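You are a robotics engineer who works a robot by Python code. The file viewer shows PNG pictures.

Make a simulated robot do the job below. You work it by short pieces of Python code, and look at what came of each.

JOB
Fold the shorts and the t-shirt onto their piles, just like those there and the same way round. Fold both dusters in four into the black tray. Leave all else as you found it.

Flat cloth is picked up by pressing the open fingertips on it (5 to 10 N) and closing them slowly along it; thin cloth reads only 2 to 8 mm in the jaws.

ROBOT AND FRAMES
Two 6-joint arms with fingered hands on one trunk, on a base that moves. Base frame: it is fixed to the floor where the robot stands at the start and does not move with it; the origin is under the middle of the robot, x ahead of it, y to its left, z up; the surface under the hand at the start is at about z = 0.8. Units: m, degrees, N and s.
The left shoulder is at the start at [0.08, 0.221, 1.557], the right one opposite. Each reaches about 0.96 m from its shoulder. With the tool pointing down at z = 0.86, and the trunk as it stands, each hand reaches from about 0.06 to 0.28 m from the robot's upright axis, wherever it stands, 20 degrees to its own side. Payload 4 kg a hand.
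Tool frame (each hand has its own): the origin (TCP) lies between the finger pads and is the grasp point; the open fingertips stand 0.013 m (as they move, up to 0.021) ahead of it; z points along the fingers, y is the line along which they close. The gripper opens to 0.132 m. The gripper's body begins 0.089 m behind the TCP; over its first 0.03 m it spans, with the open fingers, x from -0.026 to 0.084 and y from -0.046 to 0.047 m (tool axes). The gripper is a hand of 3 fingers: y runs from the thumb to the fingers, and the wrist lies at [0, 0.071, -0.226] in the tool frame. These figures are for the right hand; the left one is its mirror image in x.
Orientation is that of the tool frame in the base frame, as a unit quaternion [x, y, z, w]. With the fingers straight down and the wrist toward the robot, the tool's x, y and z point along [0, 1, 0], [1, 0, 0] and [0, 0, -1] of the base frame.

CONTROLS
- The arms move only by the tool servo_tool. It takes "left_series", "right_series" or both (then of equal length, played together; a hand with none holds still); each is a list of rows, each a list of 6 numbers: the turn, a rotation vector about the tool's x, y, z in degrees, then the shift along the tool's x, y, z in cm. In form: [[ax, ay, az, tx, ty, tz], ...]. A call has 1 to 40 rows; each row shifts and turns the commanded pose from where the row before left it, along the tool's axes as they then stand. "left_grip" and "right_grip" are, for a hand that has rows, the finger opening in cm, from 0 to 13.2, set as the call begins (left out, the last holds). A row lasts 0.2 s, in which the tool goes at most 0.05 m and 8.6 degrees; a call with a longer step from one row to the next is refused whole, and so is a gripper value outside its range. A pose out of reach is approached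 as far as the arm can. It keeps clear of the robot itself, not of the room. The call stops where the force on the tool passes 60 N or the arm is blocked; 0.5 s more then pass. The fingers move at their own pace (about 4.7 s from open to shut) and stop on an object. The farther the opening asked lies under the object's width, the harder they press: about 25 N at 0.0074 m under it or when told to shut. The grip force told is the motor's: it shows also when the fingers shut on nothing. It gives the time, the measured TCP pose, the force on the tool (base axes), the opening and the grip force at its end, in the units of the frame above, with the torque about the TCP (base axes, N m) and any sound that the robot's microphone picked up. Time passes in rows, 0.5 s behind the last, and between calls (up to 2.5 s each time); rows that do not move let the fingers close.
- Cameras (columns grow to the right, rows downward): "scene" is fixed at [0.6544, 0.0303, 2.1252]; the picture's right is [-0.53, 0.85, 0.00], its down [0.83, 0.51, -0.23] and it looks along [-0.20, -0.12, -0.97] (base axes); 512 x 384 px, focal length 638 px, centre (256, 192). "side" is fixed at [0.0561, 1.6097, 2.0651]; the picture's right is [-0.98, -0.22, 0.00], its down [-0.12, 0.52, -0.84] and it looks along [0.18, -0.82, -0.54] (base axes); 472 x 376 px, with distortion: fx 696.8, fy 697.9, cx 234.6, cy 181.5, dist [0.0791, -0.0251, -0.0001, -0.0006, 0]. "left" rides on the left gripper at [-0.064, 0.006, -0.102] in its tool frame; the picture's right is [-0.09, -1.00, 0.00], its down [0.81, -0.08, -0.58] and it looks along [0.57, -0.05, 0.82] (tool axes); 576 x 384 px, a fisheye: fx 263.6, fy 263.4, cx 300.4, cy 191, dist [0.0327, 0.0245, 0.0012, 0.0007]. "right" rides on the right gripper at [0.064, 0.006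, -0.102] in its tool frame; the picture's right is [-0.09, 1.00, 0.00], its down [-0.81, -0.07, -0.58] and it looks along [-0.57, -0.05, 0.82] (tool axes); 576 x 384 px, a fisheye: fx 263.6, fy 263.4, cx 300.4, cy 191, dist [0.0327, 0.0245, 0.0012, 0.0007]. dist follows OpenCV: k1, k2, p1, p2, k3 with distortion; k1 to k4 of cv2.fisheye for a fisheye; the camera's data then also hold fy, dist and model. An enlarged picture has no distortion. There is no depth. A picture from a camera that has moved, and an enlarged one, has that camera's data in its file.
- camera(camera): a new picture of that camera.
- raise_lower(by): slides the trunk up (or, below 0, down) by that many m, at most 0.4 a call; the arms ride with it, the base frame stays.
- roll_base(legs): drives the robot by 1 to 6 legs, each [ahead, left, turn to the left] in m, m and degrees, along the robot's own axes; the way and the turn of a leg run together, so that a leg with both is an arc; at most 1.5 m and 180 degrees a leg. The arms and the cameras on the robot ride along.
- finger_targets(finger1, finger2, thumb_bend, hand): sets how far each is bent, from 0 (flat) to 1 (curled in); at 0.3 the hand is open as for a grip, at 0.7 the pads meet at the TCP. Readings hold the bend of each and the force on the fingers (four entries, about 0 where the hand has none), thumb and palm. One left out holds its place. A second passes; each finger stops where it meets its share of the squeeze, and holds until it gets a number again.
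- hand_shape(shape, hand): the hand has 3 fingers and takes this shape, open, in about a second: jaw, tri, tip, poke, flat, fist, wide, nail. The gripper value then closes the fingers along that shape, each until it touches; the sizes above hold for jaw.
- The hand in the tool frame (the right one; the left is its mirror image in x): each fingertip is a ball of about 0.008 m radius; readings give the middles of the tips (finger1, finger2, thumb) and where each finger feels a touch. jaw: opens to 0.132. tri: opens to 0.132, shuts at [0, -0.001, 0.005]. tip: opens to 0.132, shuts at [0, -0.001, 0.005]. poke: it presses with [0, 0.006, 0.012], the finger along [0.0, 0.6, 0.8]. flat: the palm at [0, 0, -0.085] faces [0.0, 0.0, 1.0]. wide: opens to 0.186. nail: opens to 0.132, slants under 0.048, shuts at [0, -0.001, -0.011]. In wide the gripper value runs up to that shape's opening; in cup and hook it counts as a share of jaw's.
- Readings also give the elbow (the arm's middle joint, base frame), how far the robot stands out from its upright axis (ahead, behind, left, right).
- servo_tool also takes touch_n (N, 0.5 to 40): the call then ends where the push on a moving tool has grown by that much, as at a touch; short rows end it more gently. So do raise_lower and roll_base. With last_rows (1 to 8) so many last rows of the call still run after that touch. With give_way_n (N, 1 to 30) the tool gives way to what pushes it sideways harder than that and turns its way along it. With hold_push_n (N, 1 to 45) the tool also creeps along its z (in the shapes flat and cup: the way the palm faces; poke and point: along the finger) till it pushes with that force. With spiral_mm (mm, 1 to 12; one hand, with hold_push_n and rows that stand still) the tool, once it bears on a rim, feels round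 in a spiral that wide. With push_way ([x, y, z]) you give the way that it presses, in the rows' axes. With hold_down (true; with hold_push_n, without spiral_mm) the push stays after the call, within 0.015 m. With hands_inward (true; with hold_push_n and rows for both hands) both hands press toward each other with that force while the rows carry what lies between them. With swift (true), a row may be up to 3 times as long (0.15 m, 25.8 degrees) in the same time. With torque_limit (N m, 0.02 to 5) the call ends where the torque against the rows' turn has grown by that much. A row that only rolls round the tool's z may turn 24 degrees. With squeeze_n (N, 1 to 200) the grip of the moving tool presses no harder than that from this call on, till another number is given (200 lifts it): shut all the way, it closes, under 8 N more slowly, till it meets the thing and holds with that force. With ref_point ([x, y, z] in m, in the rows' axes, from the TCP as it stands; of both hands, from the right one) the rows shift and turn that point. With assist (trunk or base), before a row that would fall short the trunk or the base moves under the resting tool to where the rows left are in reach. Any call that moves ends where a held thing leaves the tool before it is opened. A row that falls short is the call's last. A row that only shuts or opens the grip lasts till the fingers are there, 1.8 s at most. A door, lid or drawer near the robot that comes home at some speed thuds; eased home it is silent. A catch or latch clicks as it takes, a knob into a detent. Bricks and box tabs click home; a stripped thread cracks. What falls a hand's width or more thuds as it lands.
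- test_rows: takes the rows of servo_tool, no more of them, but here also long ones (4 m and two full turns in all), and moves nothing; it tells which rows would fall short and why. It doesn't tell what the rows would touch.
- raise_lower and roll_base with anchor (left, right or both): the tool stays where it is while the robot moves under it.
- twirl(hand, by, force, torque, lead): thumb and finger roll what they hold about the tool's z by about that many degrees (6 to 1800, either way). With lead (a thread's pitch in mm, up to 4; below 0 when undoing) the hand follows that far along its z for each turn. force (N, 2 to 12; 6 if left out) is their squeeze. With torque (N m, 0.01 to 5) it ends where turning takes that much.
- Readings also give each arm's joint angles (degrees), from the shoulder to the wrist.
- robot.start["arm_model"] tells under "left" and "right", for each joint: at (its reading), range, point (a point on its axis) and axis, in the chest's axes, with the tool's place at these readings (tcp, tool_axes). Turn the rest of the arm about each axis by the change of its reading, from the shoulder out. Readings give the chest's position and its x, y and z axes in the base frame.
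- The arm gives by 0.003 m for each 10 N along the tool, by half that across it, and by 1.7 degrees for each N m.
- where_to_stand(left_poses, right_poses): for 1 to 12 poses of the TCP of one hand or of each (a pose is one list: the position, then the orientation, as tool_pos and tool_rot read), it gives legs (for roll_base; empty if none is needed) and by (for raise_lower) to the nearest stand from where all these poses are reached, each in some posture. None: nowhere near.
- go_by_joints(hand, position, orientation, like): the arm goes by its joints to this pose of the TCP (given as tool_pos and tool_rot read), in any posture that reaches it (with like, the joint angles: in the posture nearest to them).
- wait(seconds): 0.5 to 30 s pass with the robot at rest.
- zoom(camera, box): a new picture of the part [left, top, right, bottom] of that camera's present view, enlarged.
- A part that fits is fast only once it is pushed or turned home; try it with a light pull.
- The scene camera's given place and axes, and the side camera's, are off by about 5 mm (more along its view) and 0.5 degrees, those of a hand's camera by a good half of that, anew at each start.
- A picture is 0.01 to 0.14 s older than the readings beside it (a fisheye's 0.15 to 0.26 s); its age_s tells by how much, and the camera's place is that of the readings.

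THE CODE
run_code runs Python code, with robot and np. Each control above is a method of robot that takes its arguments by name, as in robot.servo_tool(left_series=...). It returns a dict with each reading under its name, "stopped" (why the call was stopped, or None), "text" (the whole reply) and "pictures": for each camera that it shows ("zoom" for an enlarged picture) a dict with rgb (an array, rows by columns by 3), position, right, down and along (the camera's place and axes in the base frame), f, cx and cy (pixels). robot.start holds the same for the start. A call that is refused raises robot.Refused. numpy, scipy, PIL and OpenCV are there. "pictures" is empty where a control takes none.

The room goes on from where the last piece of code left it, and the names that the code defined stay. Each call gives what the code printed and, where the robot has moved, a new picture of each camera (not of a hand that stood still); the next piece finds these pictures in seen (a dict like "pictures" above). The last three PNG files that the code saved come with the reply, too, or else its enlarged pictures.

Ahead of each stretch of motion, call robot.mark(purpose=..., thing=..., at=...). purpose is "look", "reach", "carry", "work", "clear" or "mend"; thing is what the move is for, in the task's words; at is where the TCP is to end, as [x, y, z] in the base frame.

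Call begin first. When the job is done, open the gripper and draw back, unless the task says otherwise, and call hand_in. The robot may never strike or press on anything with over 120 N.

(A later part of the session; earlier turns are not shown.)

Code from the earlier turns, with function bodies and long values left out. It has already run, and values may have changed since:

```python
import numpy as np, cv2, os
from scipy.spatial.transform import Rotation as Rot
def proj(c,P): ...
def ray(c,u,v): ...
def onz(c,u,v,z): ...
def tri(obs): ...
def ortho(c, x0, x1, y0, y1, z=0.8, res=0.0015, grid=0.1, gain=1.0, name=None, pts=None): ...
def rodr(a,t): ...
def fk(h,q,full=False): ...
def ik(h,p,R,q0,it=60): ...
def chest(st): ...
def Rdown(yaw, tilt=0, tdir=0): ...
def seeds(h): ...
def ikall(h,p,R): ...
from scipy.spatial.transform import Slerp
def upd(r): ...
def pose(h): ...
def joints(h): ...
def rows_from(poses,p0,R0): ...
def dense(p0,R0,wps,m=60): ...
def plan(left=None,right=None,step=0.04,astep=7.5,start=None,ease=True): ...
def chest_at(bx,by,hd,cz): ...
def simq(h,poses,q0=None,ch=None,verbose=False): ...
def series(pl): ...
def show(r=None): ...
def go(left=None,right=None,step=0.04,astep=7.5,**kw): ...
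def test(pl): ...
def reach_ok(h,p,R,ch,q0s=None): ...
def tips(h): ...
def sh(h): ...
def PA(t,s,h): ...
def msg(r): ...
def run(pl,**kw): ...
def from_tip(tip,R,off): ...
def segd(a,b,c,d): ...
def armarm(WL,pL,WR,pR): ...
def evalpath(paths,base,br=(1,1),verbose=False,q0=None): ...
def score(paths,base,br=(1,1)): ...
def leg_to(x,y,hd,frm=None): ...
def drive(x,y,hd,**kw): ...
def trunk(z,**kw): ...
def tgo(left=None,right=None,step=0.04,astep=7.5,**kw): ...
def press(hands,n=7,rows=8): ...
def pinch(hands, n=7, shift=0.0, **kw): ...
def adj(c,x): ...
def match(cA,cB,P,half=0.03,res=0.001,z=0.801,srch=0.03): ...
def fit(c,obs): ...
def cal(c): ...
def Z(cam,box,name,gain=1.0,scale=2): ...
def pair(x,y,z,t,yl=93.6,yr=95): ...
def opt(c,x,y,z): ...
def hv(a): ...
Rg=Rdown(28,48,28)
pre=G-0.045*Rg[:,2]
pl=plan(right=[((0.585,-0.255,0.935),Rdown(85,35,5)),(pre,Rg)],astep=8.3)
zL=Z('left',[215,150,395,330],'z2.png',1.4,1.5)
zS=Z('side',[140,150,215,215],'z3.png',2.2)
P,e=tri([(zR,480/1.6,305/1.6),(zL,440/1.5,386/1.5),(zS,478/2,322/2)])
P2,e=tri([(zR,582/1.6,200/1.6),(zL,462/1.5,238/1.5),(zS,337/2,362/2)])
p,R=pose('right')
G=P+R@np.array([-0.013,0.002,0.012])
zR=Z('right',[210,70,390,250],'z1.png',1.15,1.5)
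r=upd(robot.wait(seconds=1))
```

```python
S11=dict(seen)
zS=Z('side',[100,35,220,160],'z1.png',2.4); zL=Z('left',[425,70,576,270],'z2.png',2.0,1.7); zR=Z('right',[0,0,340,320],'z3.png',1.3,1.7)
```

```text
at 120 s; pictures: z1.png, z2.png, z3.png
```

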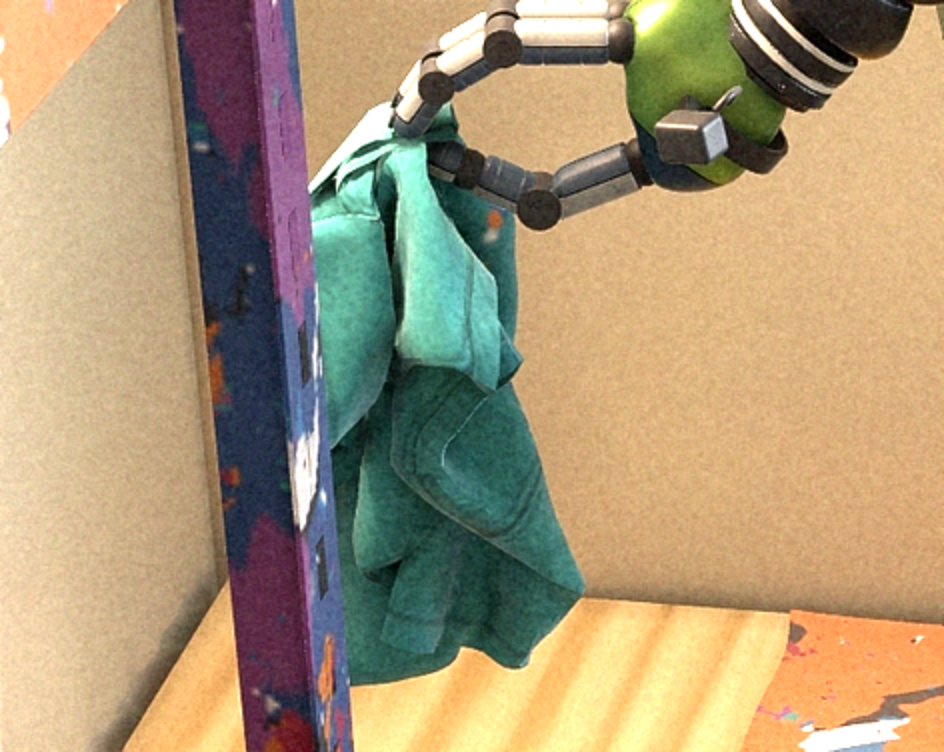

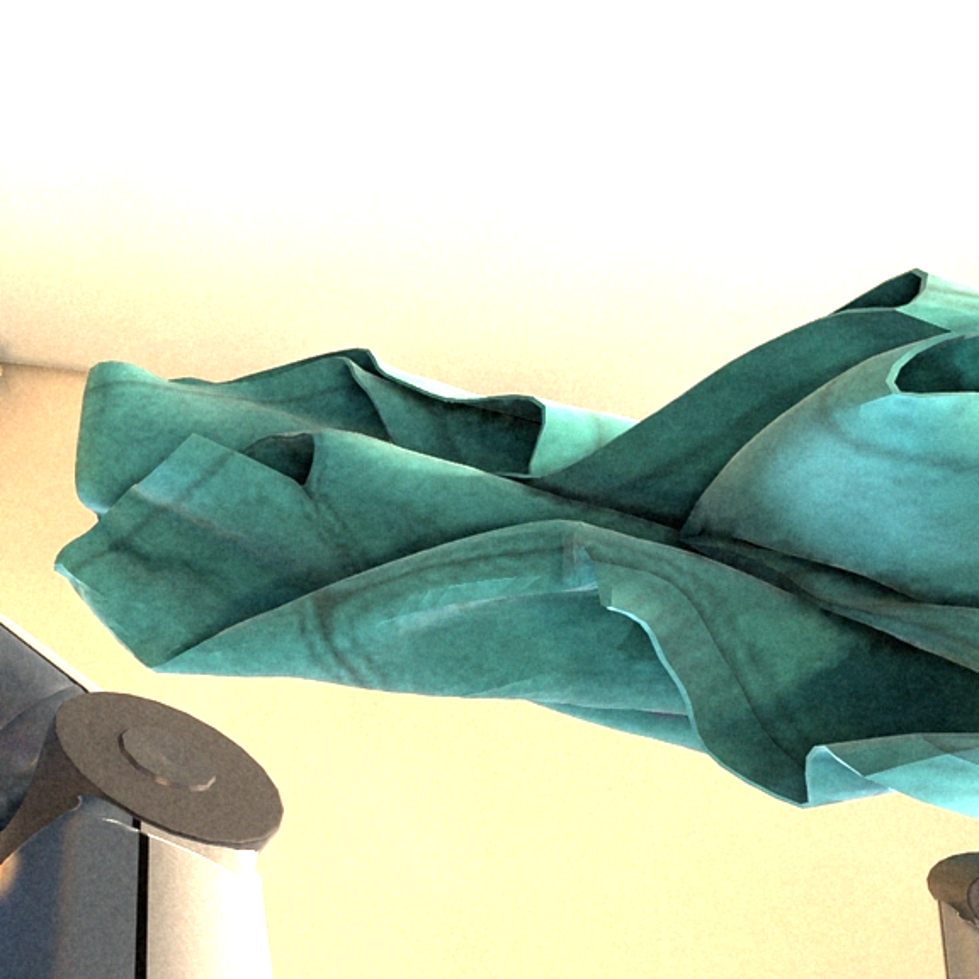

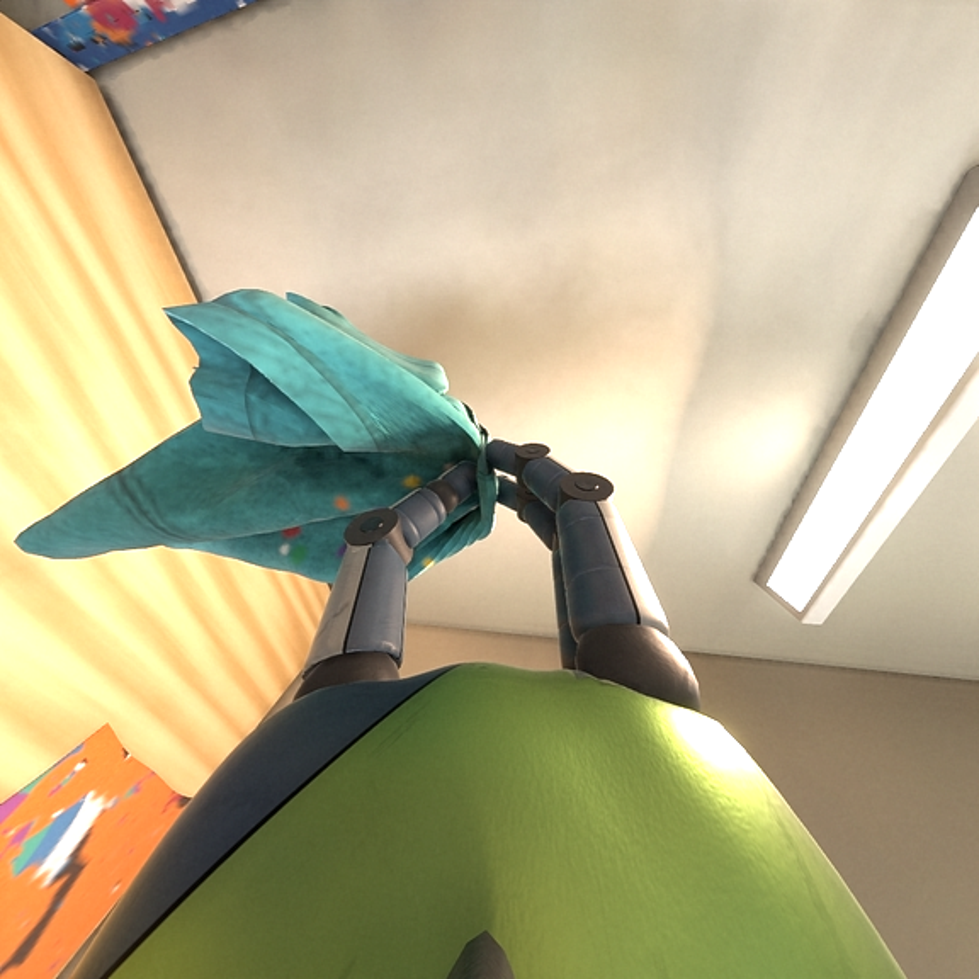

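```python
zT=Z('scene',[160,255,320,384],'z1.png',1.2); zR2=Z('right',[220,70,380,260],'z2.png',1.8,1.6)
```

```text
at 120 s; pictures: z1.png, z2.png
```

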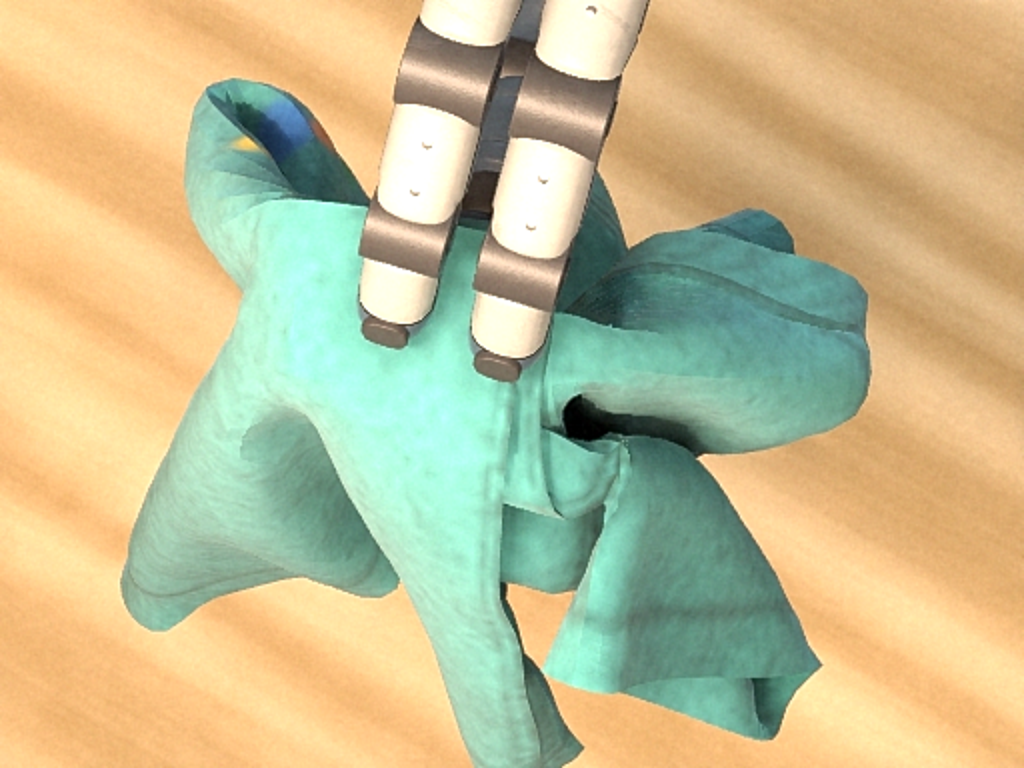

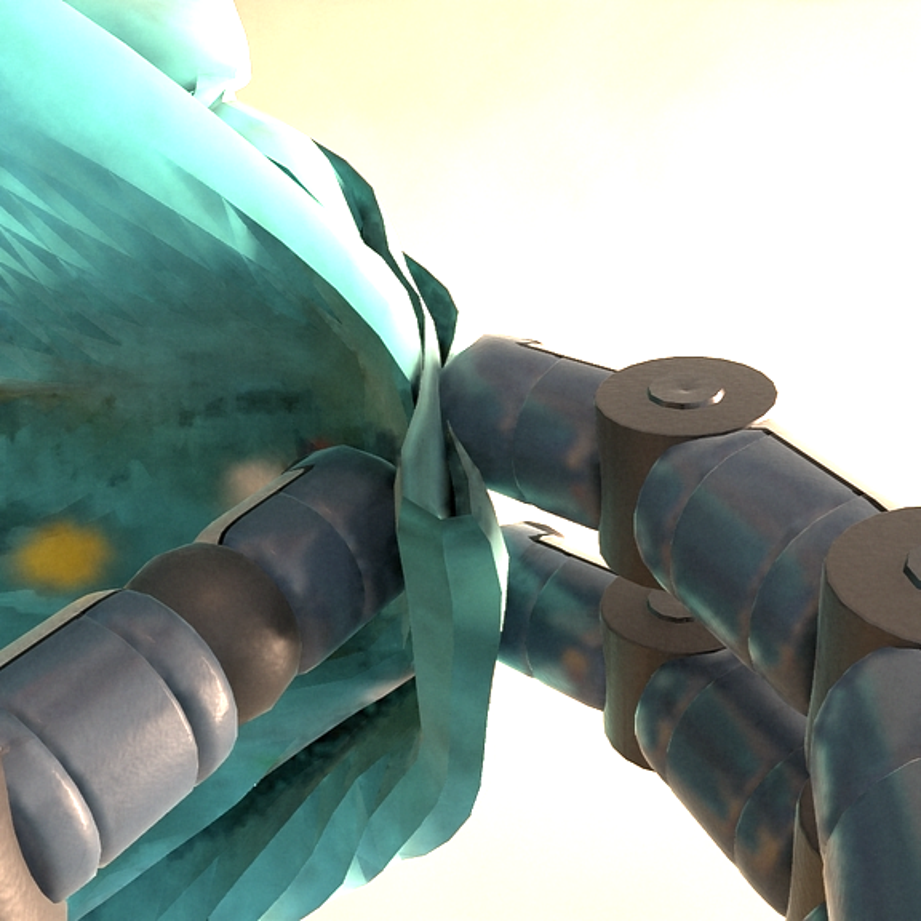

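```python
k=1.7
P2,e=tri([(zS,583/2,590/2),(zL,160/k,668/k),(zR,17/k,543/k)]); print('shoulder',P2,e)
print('cuff top',tri([(zS,522/2,666/2),(zL,58/k,570/k)]))
print('cuff low',tri([(zS,382/2,640/2),(zL,190/k,435/k)]))
print('S1 corner',tri([(zS,497/2,390/2),(zL,803/k,805/k),(zR,165/k,308/k)]))
zL2=Z('left',[425,140,545,240],'z1.png',2.2,1.7); zS2=Z('side',[140,85,185,150],'z2.png',3.0); zR2=Z('right',[0,110,150,290],'z3.png',1.8,1.7)
```

```text
shoulder [ 0.57358714 -0.04562318  1.13001946] [0.003602323417751738, 0.0035293272865040974, 0.0008082258642926587]
cuff top (array([ 0.61274634, -0.07410003,  1.07089396]), [0.0014391506126107208, 0.0014391506126106655])
cuff low (array([ 0.66220284, -0.01478036,  1.11058709]), [0.0031009968918993993, 0.003100996891899391])
S1 corner (array([0.57821386, 0.03649341, 1.27018596]), [0.0019116190091694925, 0.005604344938002384, 0.004422615754550403])
at 120 s; pictures: z1.png, z2.png, z3.png
```

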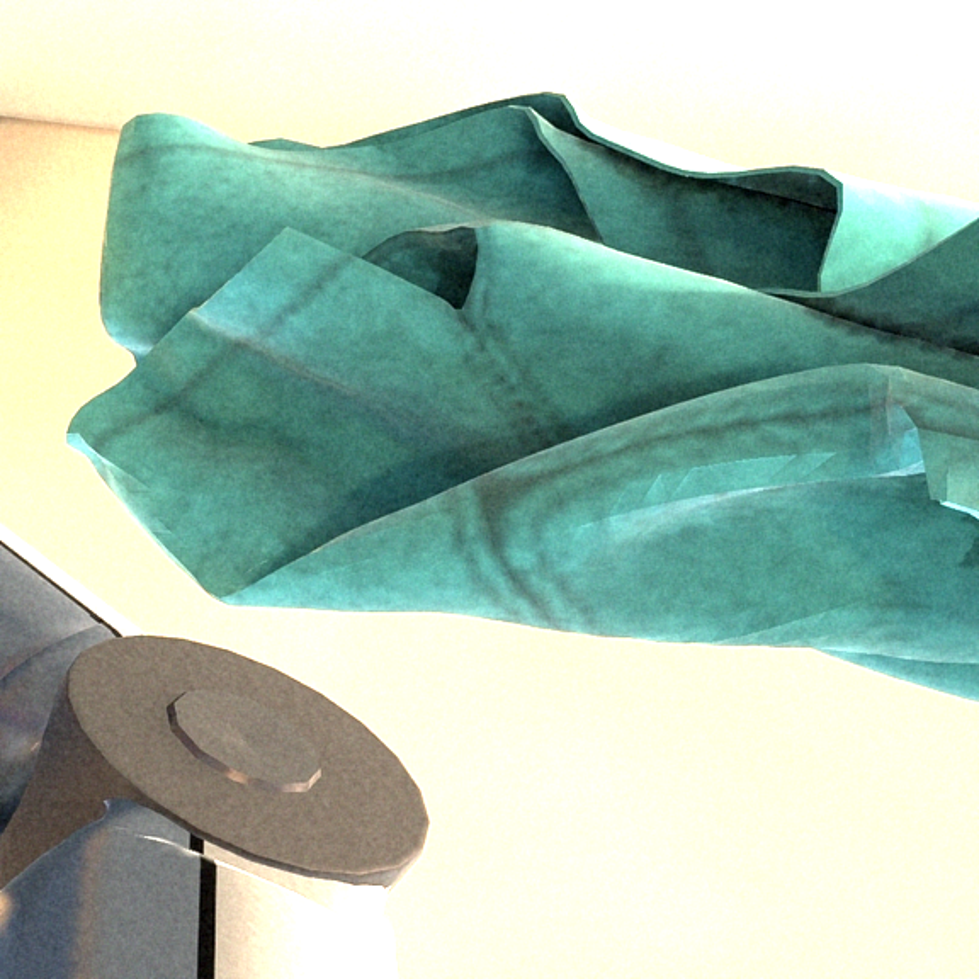

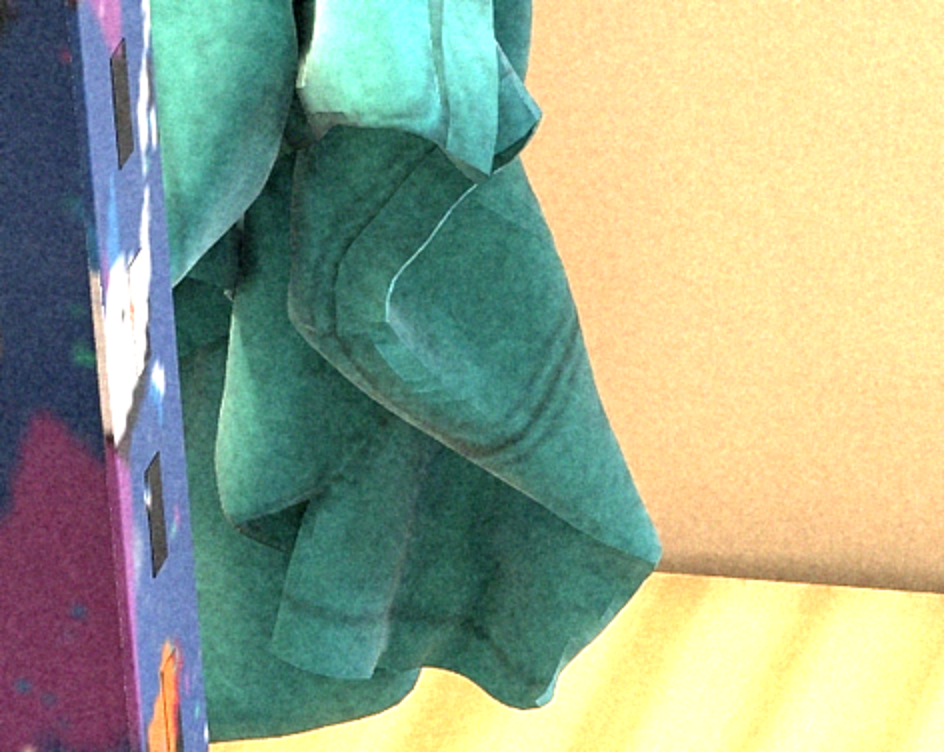

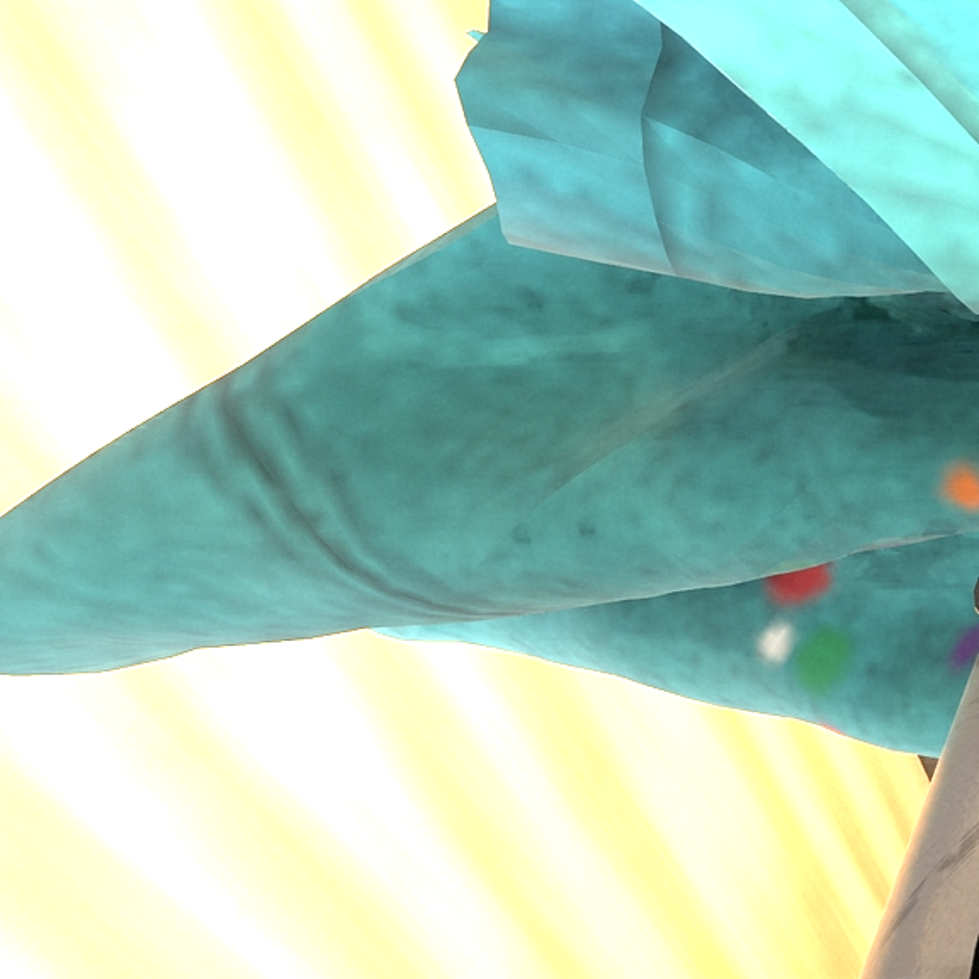

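```python
def Rzy(z,y):
    z=np.array(z,float); z/=np.linalg.norm(z); y=np.array(y,float); y=y-z*(y@z); y/=np.linalg.norm(y); return np.c_[np.cross(y,z),y,z]
Rg=Rzy(hv(-12)+[0,0,-0.05],hv(78)); G=P2+0.016*Rg[:,2]+[0,0,0.004]; pre=G-0.065*Rg[:,2]
wp=[((0.49,0.10,1.125),Rzy(hv(-25)+[0,0,-0.4],hv(70)+[0,0,-0.2])),(pre,Rg)]
simq('left',plan(left=wp)['left'][::2],verbose=True)
robot.mark(purpose='reach',thing='t-shirt',at=G.round(3).tolist())
r=tgo(left=wp,left_grip=4.5); show(r)
zL=Z('left',[190,50,410,270],'z1.png',1.6,1.6); zS=Z('side',[125,70,205,160],'z2.png',2.6)
```

```text
[0.498 0.259 1.101] [ 43 -15 112  85 -94  83] 0.0 elb [0.09 0.17 1.21] wr [0.35 0.41 1.21]
[0.493 0.215 1.109] [ 37 -21 116  85 -91  68] 0.0001 elb [0.06 0.16 1.21] wr [0.34 0.36 1.21]
[0.491 0.174 1.115] [ 30 -25 119  84 -88  53] 0.0 elb [0.03 0.15 1.22] wr [0.33 0.32 1.21]
[0.49  0.134 1.121] [ 21 -28 120  83 -82  38] 0.0001 elb [0.   0.16 1.23] wr [0.33 0.28 1.2 ]
[0.49  0.093 1.126] [ 10 -30 120  81 -73  24] 0.0001 elb [-0.02  0.19  1.23] wr [0.32 0.24 1.19]
[0.504 0.018 1.133] [-20 -30 116  86 -36  12] 0.0002 elb [-0.01  0.27  1.23] wr [0.31 0.15 1.17]
[ 0.526 -0.035  1.136] [-36 -23 108 101 -16 -10] 0.0001 elb [0.05 0.28 1.22] wr [0.32 0.08 1.15]
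left hand would fall short: row 6, 7, 8, 9, 10, 11, 12, 13 (row 6: the arm would meet the robot's body; short by 0.006 m and 2.0 degrees; another posture of the arm reaches the last pose; with assist the robot looks for a place from which the rows are in reach)
left fingertips at the last pose, as now bent (base frame): [[0.538, -0.004, 1.148], [0.537, -0.004, 1.124], [0.523, -0.069, 1.136]]
Traceback (most recent call last):
  File "code58", line 8, in <module>
    r=tgo(left=wp,left_grip=4.5); show(r)
  File "code28", line 14, in tgo
    if not t['text'].startswith('every'): print(t['text'][:700]); raise RuntimeError('rows fall short')
                                                                  ^^^^^^^^^^^^^^^^^^^^^^^^^^^^^^^^^^^^^
RuntimeError: rows fall short
at 120 s; pictures: scene, side
```

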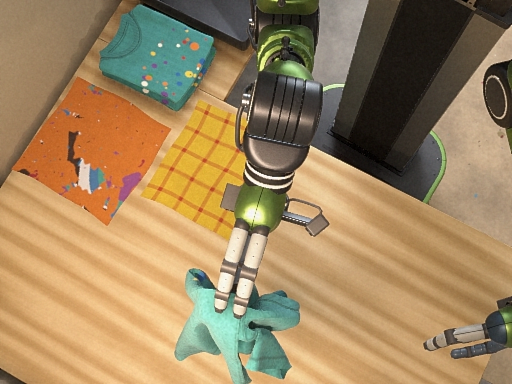

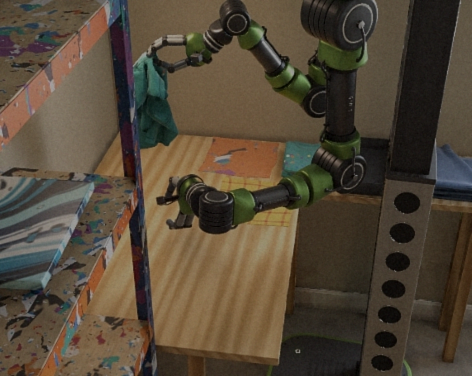

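```python
pR,RR=pose('right'); sft=np.array([0.10,0.08,0.03]); P2n=P2+sft
Rg=Rzy(hv(-12)+[0,0,-0.05],hv(78)); G=P2n+0.016*Rg[:,2]+[0,0,0.004]; pre=G-0.07*Rg[:,2]
wp=[((0.56,0.16,1.135),Rzy(hv(-25)+[0,0,-0.4],hv(70)+[0,0,-0.2])),(pre,Rg)]
robot.mark(purpose='reach',thing='t-shirt',at=G.round(3).tolist())
r=tgo(left=wp,right=[(pR+0.6*sft,RR),(pR+sft,RR)],left_grip=4.5,step=0.03); show(r)
r=upd(robot.wait(seconds=0.8))
zL=Z('left',[190,50,410,270],'z1.png',1.6,1.6); zR=Z('right',[0,80,200,300],'z2.png',1.4,1.4)
```

```text
MSG: left joints allow a turn about the tool's z of: [260.0, -60.0] | right joints allow a turn about the tool's z of: [330.0, -320.0]
left [0.6208 0.045  1.1663] yaw 78 z [ 0.98 -0.21 -0.05] F [1.7, 0.6, -0.8] w 0.0454 g 0.1 q [ -8 -16 107  86 -44   5]
right [0.727  0.0521 1.3904] yaw 16 z [ 0.95  0.26 -0.14] F [2.3, -1.0, -1.1] w 0.0 g 25.1 q [-33  26 113 -12 -98  10]
t 123.4 base [0.0564, -0.0082, -1.0] chest [0.0596, -0.0227, 1.5794]
at 125 s; pictures: scene, right, left, side, z1.png, z2.png
```

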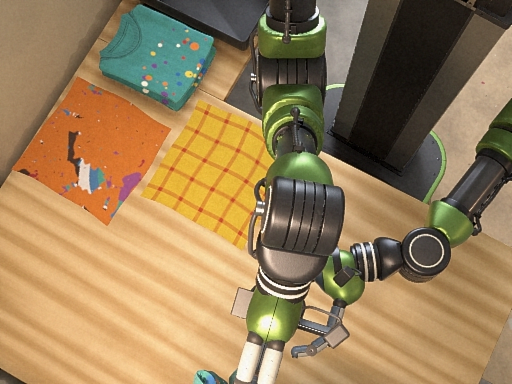

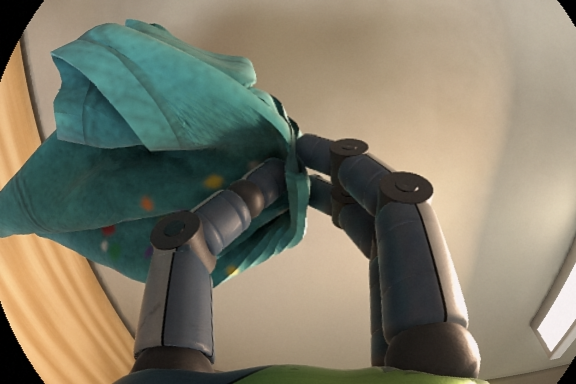

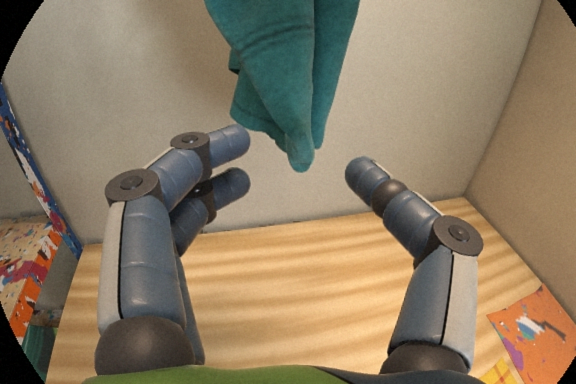

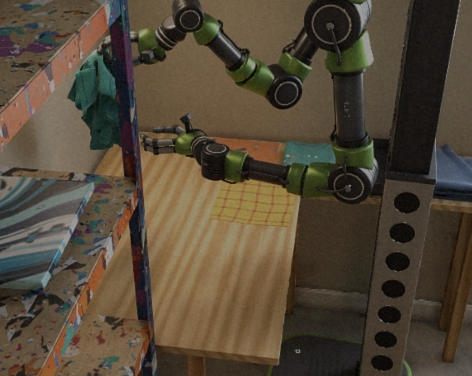

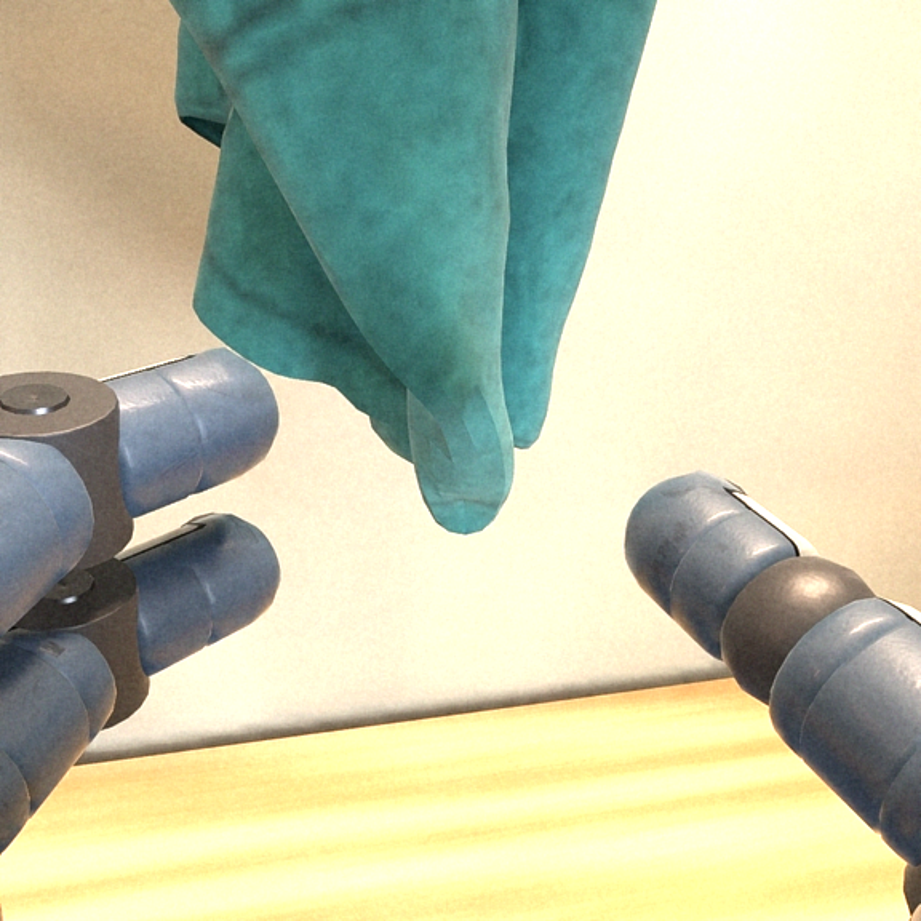

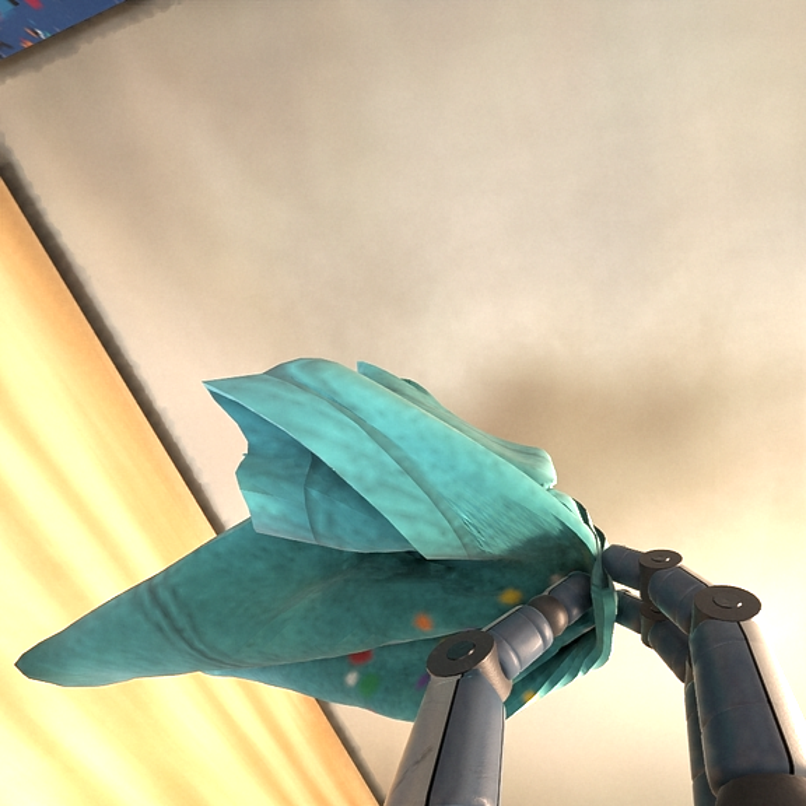

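```python
print(P2n,proj(zL,P2n)*1.6,proj(zR,P2n)*1.4)
p,R=pose('left')
d=ray(zL,455/1.6,392/1.6); t=(P2n-zL['position'])@d; Pm=zL['position']+t*d; print('in tool',R.T@(Pm-p))
G=Pm+0.017*R[:,2]+[0,0,0.005]
r=tgo(left=[(G,R)],step=0.02)
r=upd(robot.servo_tool(left_series=[[0]*6]*9,left_grip=0)); show(r)
zL=Z('left',[210,50,410,250],'z1.png',1.6,1.5)
```

```text
[0.67358714 0.03437682 1.16001946] [468.73492317 403.01007116] [ 24.23730997 676.1624095 ]
in tool [0.00204646 0.00228717 0.05463786]
MSG: left joints allow a turn about the tool's z of: [260.0, -60.0]
left [0.6916 0.0334 1.1656] yaw 78 z [ 0.98 -0.21 -0.05] F [1.2, 0.3, -1.0] w 0.0 g 25.5 q [ -8  -5  97  85 -44   7]
right [0.7276 0.0513 1.3899] yaw 16 z [ 0.95  0.26 -0.14] F [2.2, -0.6, -1.4] w 0.0 g 25.2 q [-33  26 113 -12 -98  10]
t 130.4 base [0.0564, -0.0082, -1.0] chest [0.0603, -0.0227, 1.5794]
at 130 s; pictures: scene, left, side, z1.png
```

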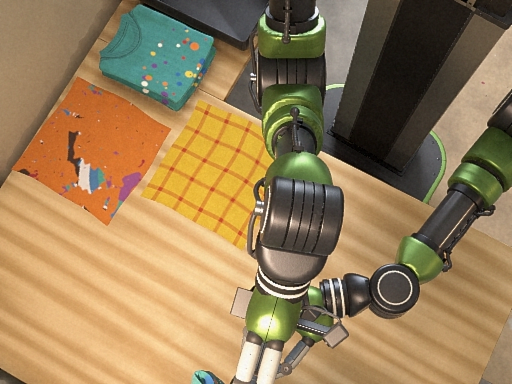

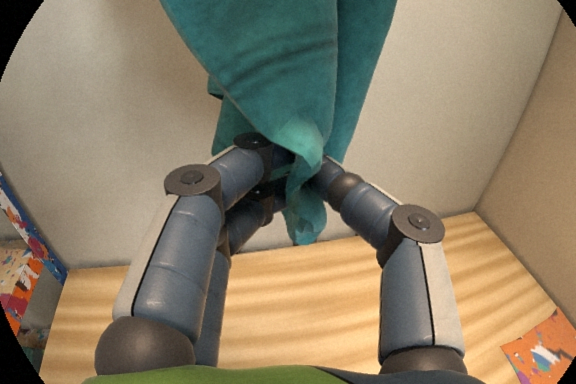

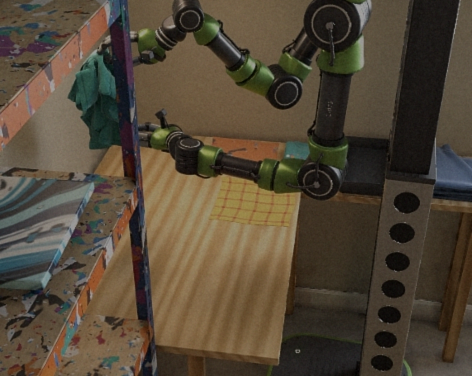

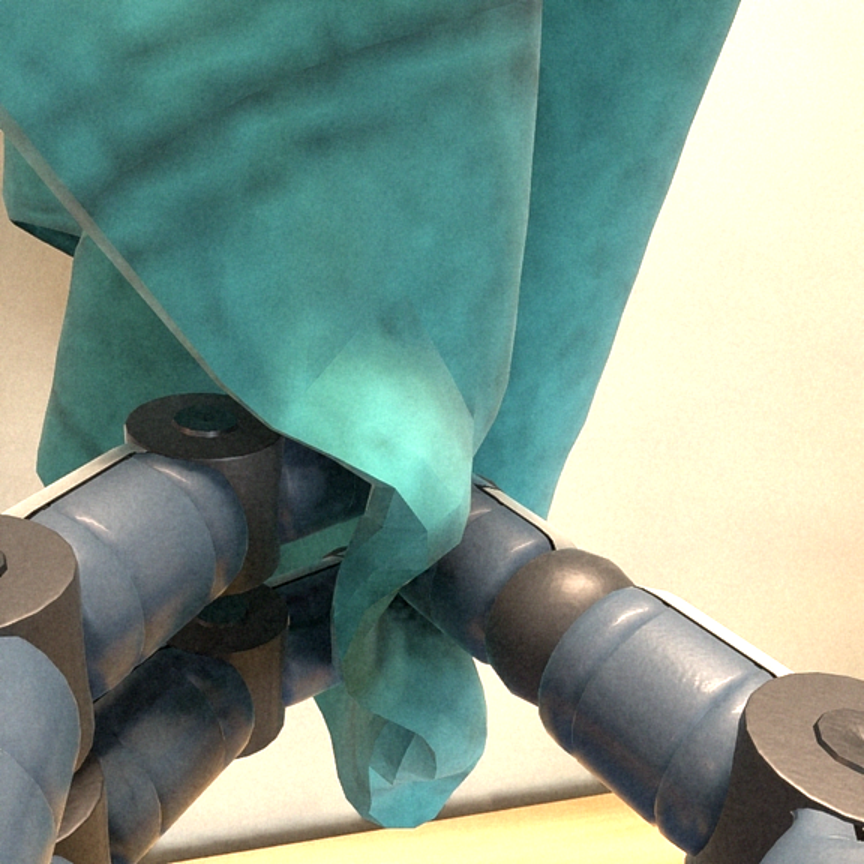

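```python
pL,RL=pose('left'); pR,RR=pose('right')
Rend=Rdown(0,82,0); Rmid=Slerp([0,1],Rot.from_matrix([RL,Rend]))(0.5).as_matrix()
robot.mark(purpose='work',thing='t-shirt',at=[0.68,0.17,1.36])
r=tgo(left=[((0.685,0.13,1.24),Rmid),((0.68,0.17,1.36),Rend)],right=[((0.725,-0.02,1.34),RR),((0.715,-0.02,1.265),Rdown(20,78,20))],step=0.03); show(r)
pR,RR=pose('right')
robot.mark(purpose='clear',thing='t-shirt',at=[0.63,-0.12,1.2])
rows=[[0]*6]*4
pl=plan(right=[(pR-0.04*RR[:,2],RR),((0.63,-0.12,1.19),Rdown(35,78,35))],step=0.025)
r=upd(robot.servo_tool(right_series=rows+series(pl)['right_series'],right_grip=4.5)); show(r)
r=upd(robot.wait(seconds=0.8))
```

```text
MSG: left joints allow a turn about the tool's z of: [180.0, -160.0] | right joints allow a turn about the tool's z of: [170.0, -170.0]
left [0.6801 0.1705 1.3597] yaw 1 z [ 0.99 -0.   -0.14] F [1.9, -0.3, -3.0] w 0.0 g 24.5 q [  -4    8  135   -3 -101    3]
right [ 0.7149 -0.0192  1.265 ] yaw 20 z [ 0.92  0.34 -0.21] F [1.9, 0.0, -0.3] w 0.0 g 25.5 q [-22  11 113  -1 -87   1]
t 133.6 base [0.0564, -0.0082, -1.0] chest [0.0603, -0.0229, 1.5794]
left [0.6803 0.1704 1.3595] yaw 1 z [ 0.99 -0.   -0.14] F [1.9, 0.2, -2.2] w 0.0 g 25.1 q [  -4    8  135   -2 -100    3]
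right [ 0.6292 -0.1215  1.19  ] yaw 35 z [ 0.8   0.56 -0.21] F [1.9, 0.3, -0.7] w 0.0459 g 0.1 q [ -2  -6 121  20 -82 -31]
t 137.4 base [0.0564, -0.0082, -1.0] chest [0.0597, -0.0238, 1.5794]
at 139 s; pictures: scene, right, left, side
```

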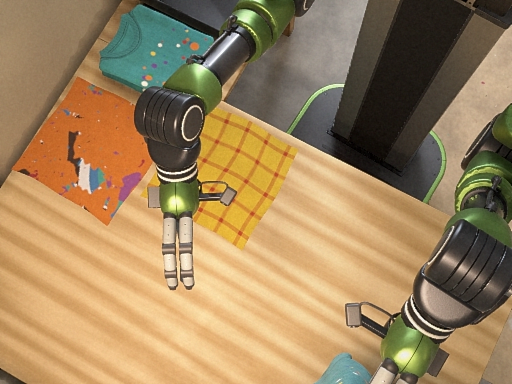

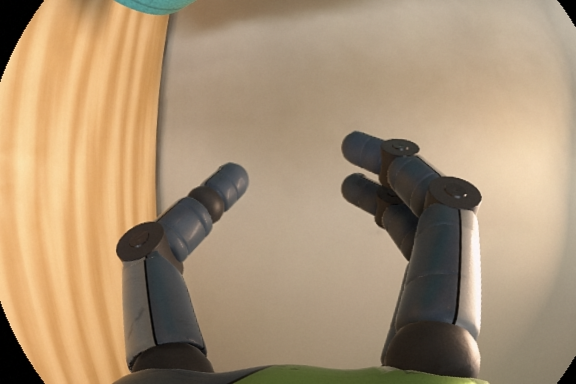

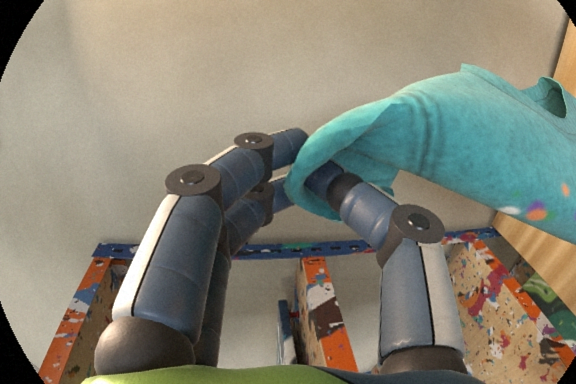

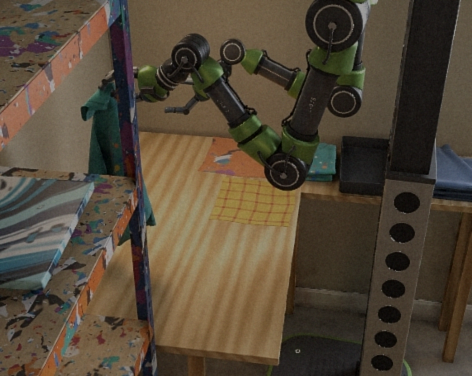

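```python
robot.mark(purpose='reach',thing='t-shirt',at=[0.42,0.07,1.17])
r=drive(-0.11,0.09,0); show(r)
pL,RL=pose('left')
Rg=Rzy(hv(52)+[0,0,-0.1],hv(-38)); pre=np.r_[pL[:2],1.18]-0.2*hv(60)
print(pre); simq('right',plan(right=[(pre,Rg)])['right'][::3],verbose=True)
r=tgo(right=[(pre,Rg)]); show(r)
zS=Z('side',[120,70,240,290],'z1.png',2.6); zR=Z('right',[140,0,460,330],'z2.png',1.3,1.7)
```

```text
left [0.5118 0.2809 1.3582] yaw 2 z [ 0.99  0.02 -0.14] F [1.0, 0.5, -1.9] w 0.0 g 25.3 q [  -6    8  134   -4 -101    4]
right [ 0.4668 -0.0119  1.1893] yaw 36 z [ 0.79  0.57 -0.21] F [1.7, 0.0, -0.5] w 0.0459 g 0.0 q [  0  -6 120  21 -82 -33]
t 142.2 base [-0.1115, 0.0848, 0.4] chest [-0.1054, 0.0876, 1.5809]
[0.4118     0.10769492 1.18      ]
[ 0.465 -0.007  1.189] [  3  -5 119  25 -84 -33] 0.0 elb [-0.03 -0.12  1.2 ] wr [ 0.3  -0.13  1.31]
[0.451 0.023 1.187] [  4  -4 116  40 -93 -20] 0.0 elb [-0.01 -0.12  1.21] wr [ 0.32 -0.14  1.3 ]
[0.437 0.053 1.184] [  3  -3 111  56 -96  -8] 0.0 elb [-0.01 -0.12  1.21] wr [ 0.33 -0.14  1.28]
[0.423 0.083 1.182] [  2  -3 105  73 -95   3] 0.0 elb [-0.01 -0.12  1.21] wr [ 0.33 -0.13  1.24]
[0.412 0.108 1.18 ] [ -1  -4 100  86 -92   9] 0.0001 elb [-0.01 -0.12  1.21] wr [ 0.33 -0.11  1.2 ]
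MSG: right joints allow a turn about the tool's z of: [120.0, -180.0]
left [0.5095 0.2818 1.3592] yaw 2 z [ 0.99  0.02 -0.14] F [1.5, 0.8, -1.7] w 0.0 g 25.2 q [  -6    8  135   -4 -101    4]
right [0.4097 0.1069 1.1806] yaw -38 z [ 0.61  0.79 -0.1 ] F [1.5, 0.8, -1.0] w 0.0459 g 0.1 q [ -2  -4 100  86 -90  10]
t 146.7 base [-0.1113, 0.0848, 0.4] chest [-0.107, 0.0886, 1.581]
at 148 s; pictures: scene, right, left, side, z1.png, z2.png
```

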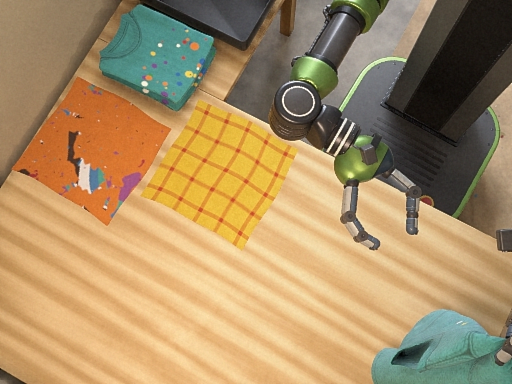

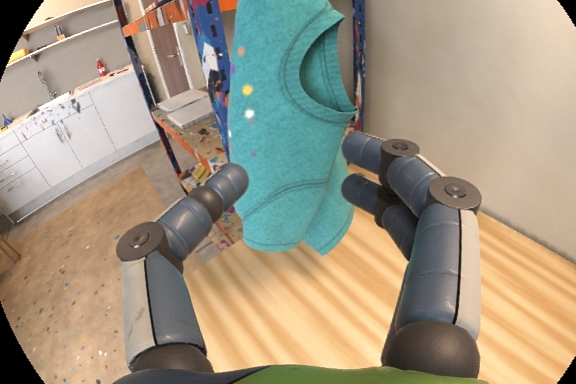

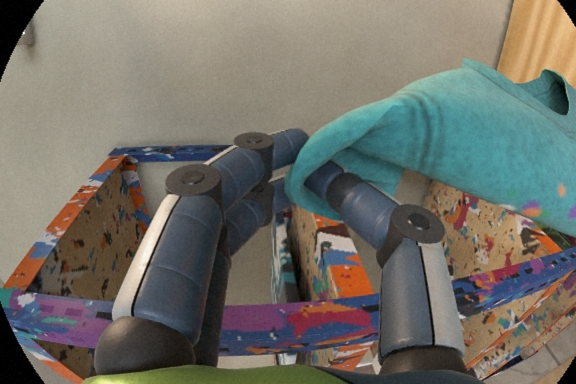

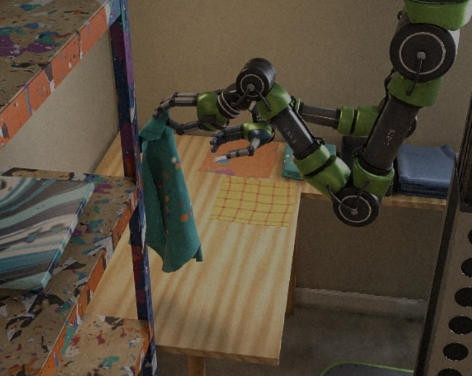

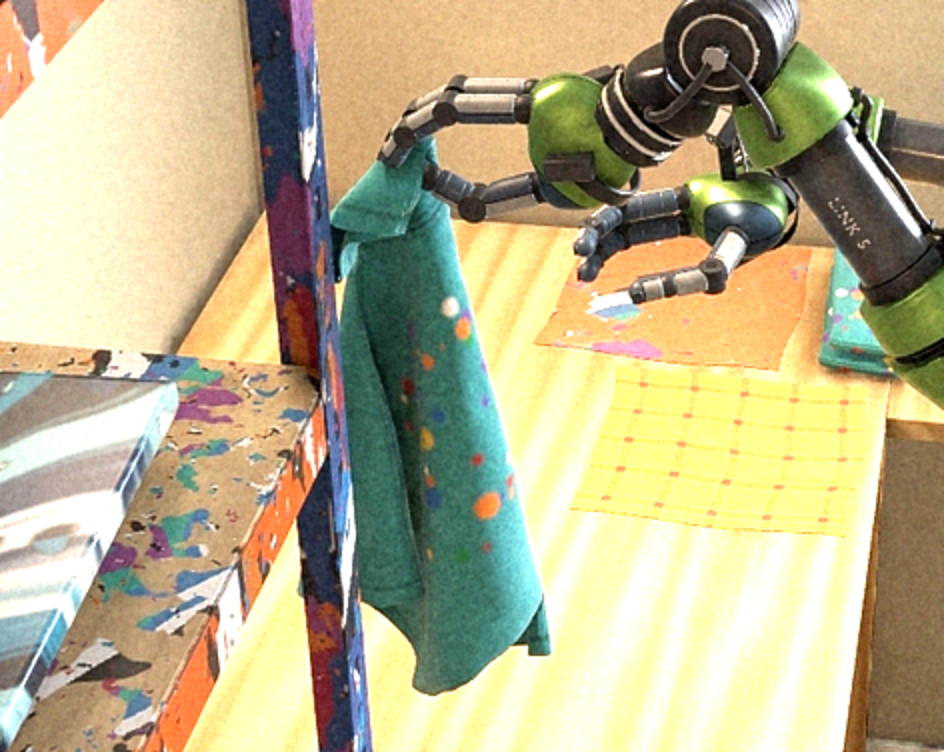

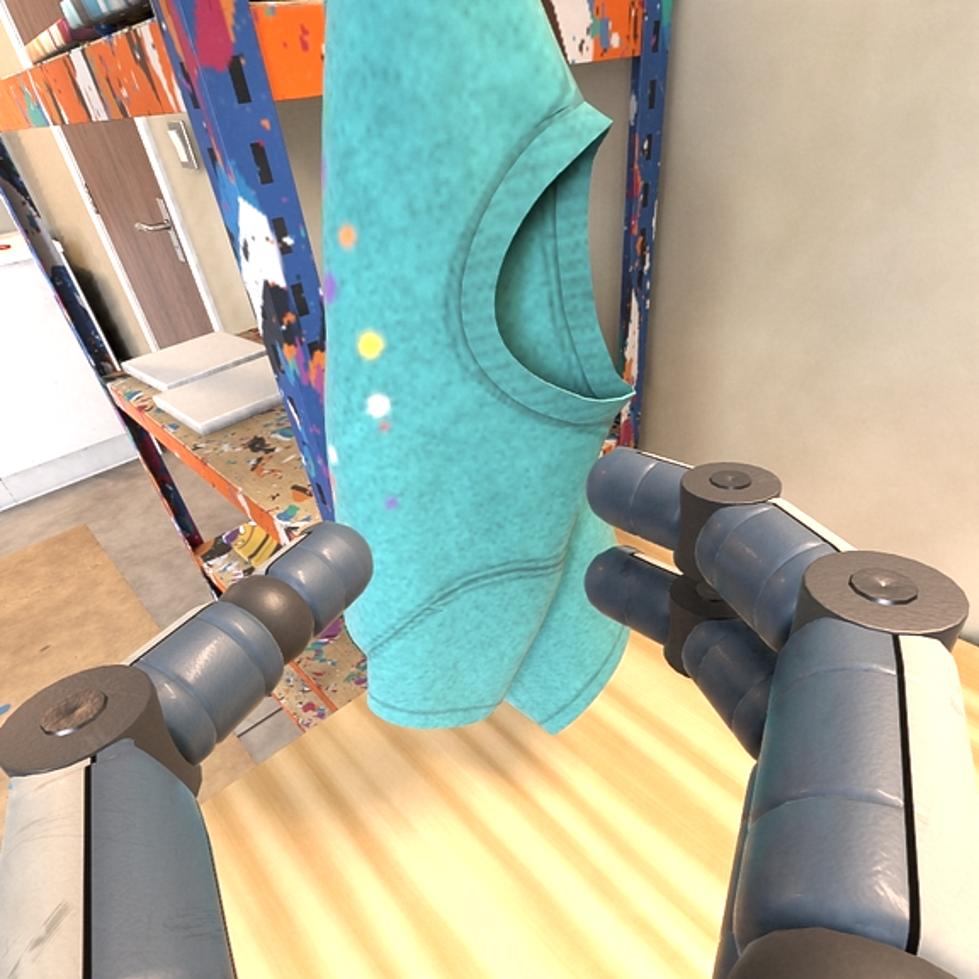

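```python
S12=dict(seen)
zL=Z('left',[430,30,576,240],'z1.png',1.0,1.7); zT=Z('scene',[360,290,512,384],'z2.png',1.1,2)
k=1.7
print('neck top',tri([(zR,612/k,121/k),(S12['left'],463,64)]))
print('neck low',tri([(zR,634/k,390/k),(S12['left'],548,71)]))
print('white dot',tri([(zR,378/k,405/k),(S12['left'],570,222)]))
```

```text
neck top (array([0.57096699, 0.22411921, 1.23665464]), [0.0010972260831183247, 0.0010972260831180096])
neck low (array([0.56959403, 0.20469326, 1.13648313]), [0.00022796019908661558, 0.00022796019908662417])
white dot (array([0.48698637, 0.3066183 , 1.12787172]), [0.0008471095721593561, 0.0008471095721593229])
at 151 s; pictures: z1.png, z2.png
```

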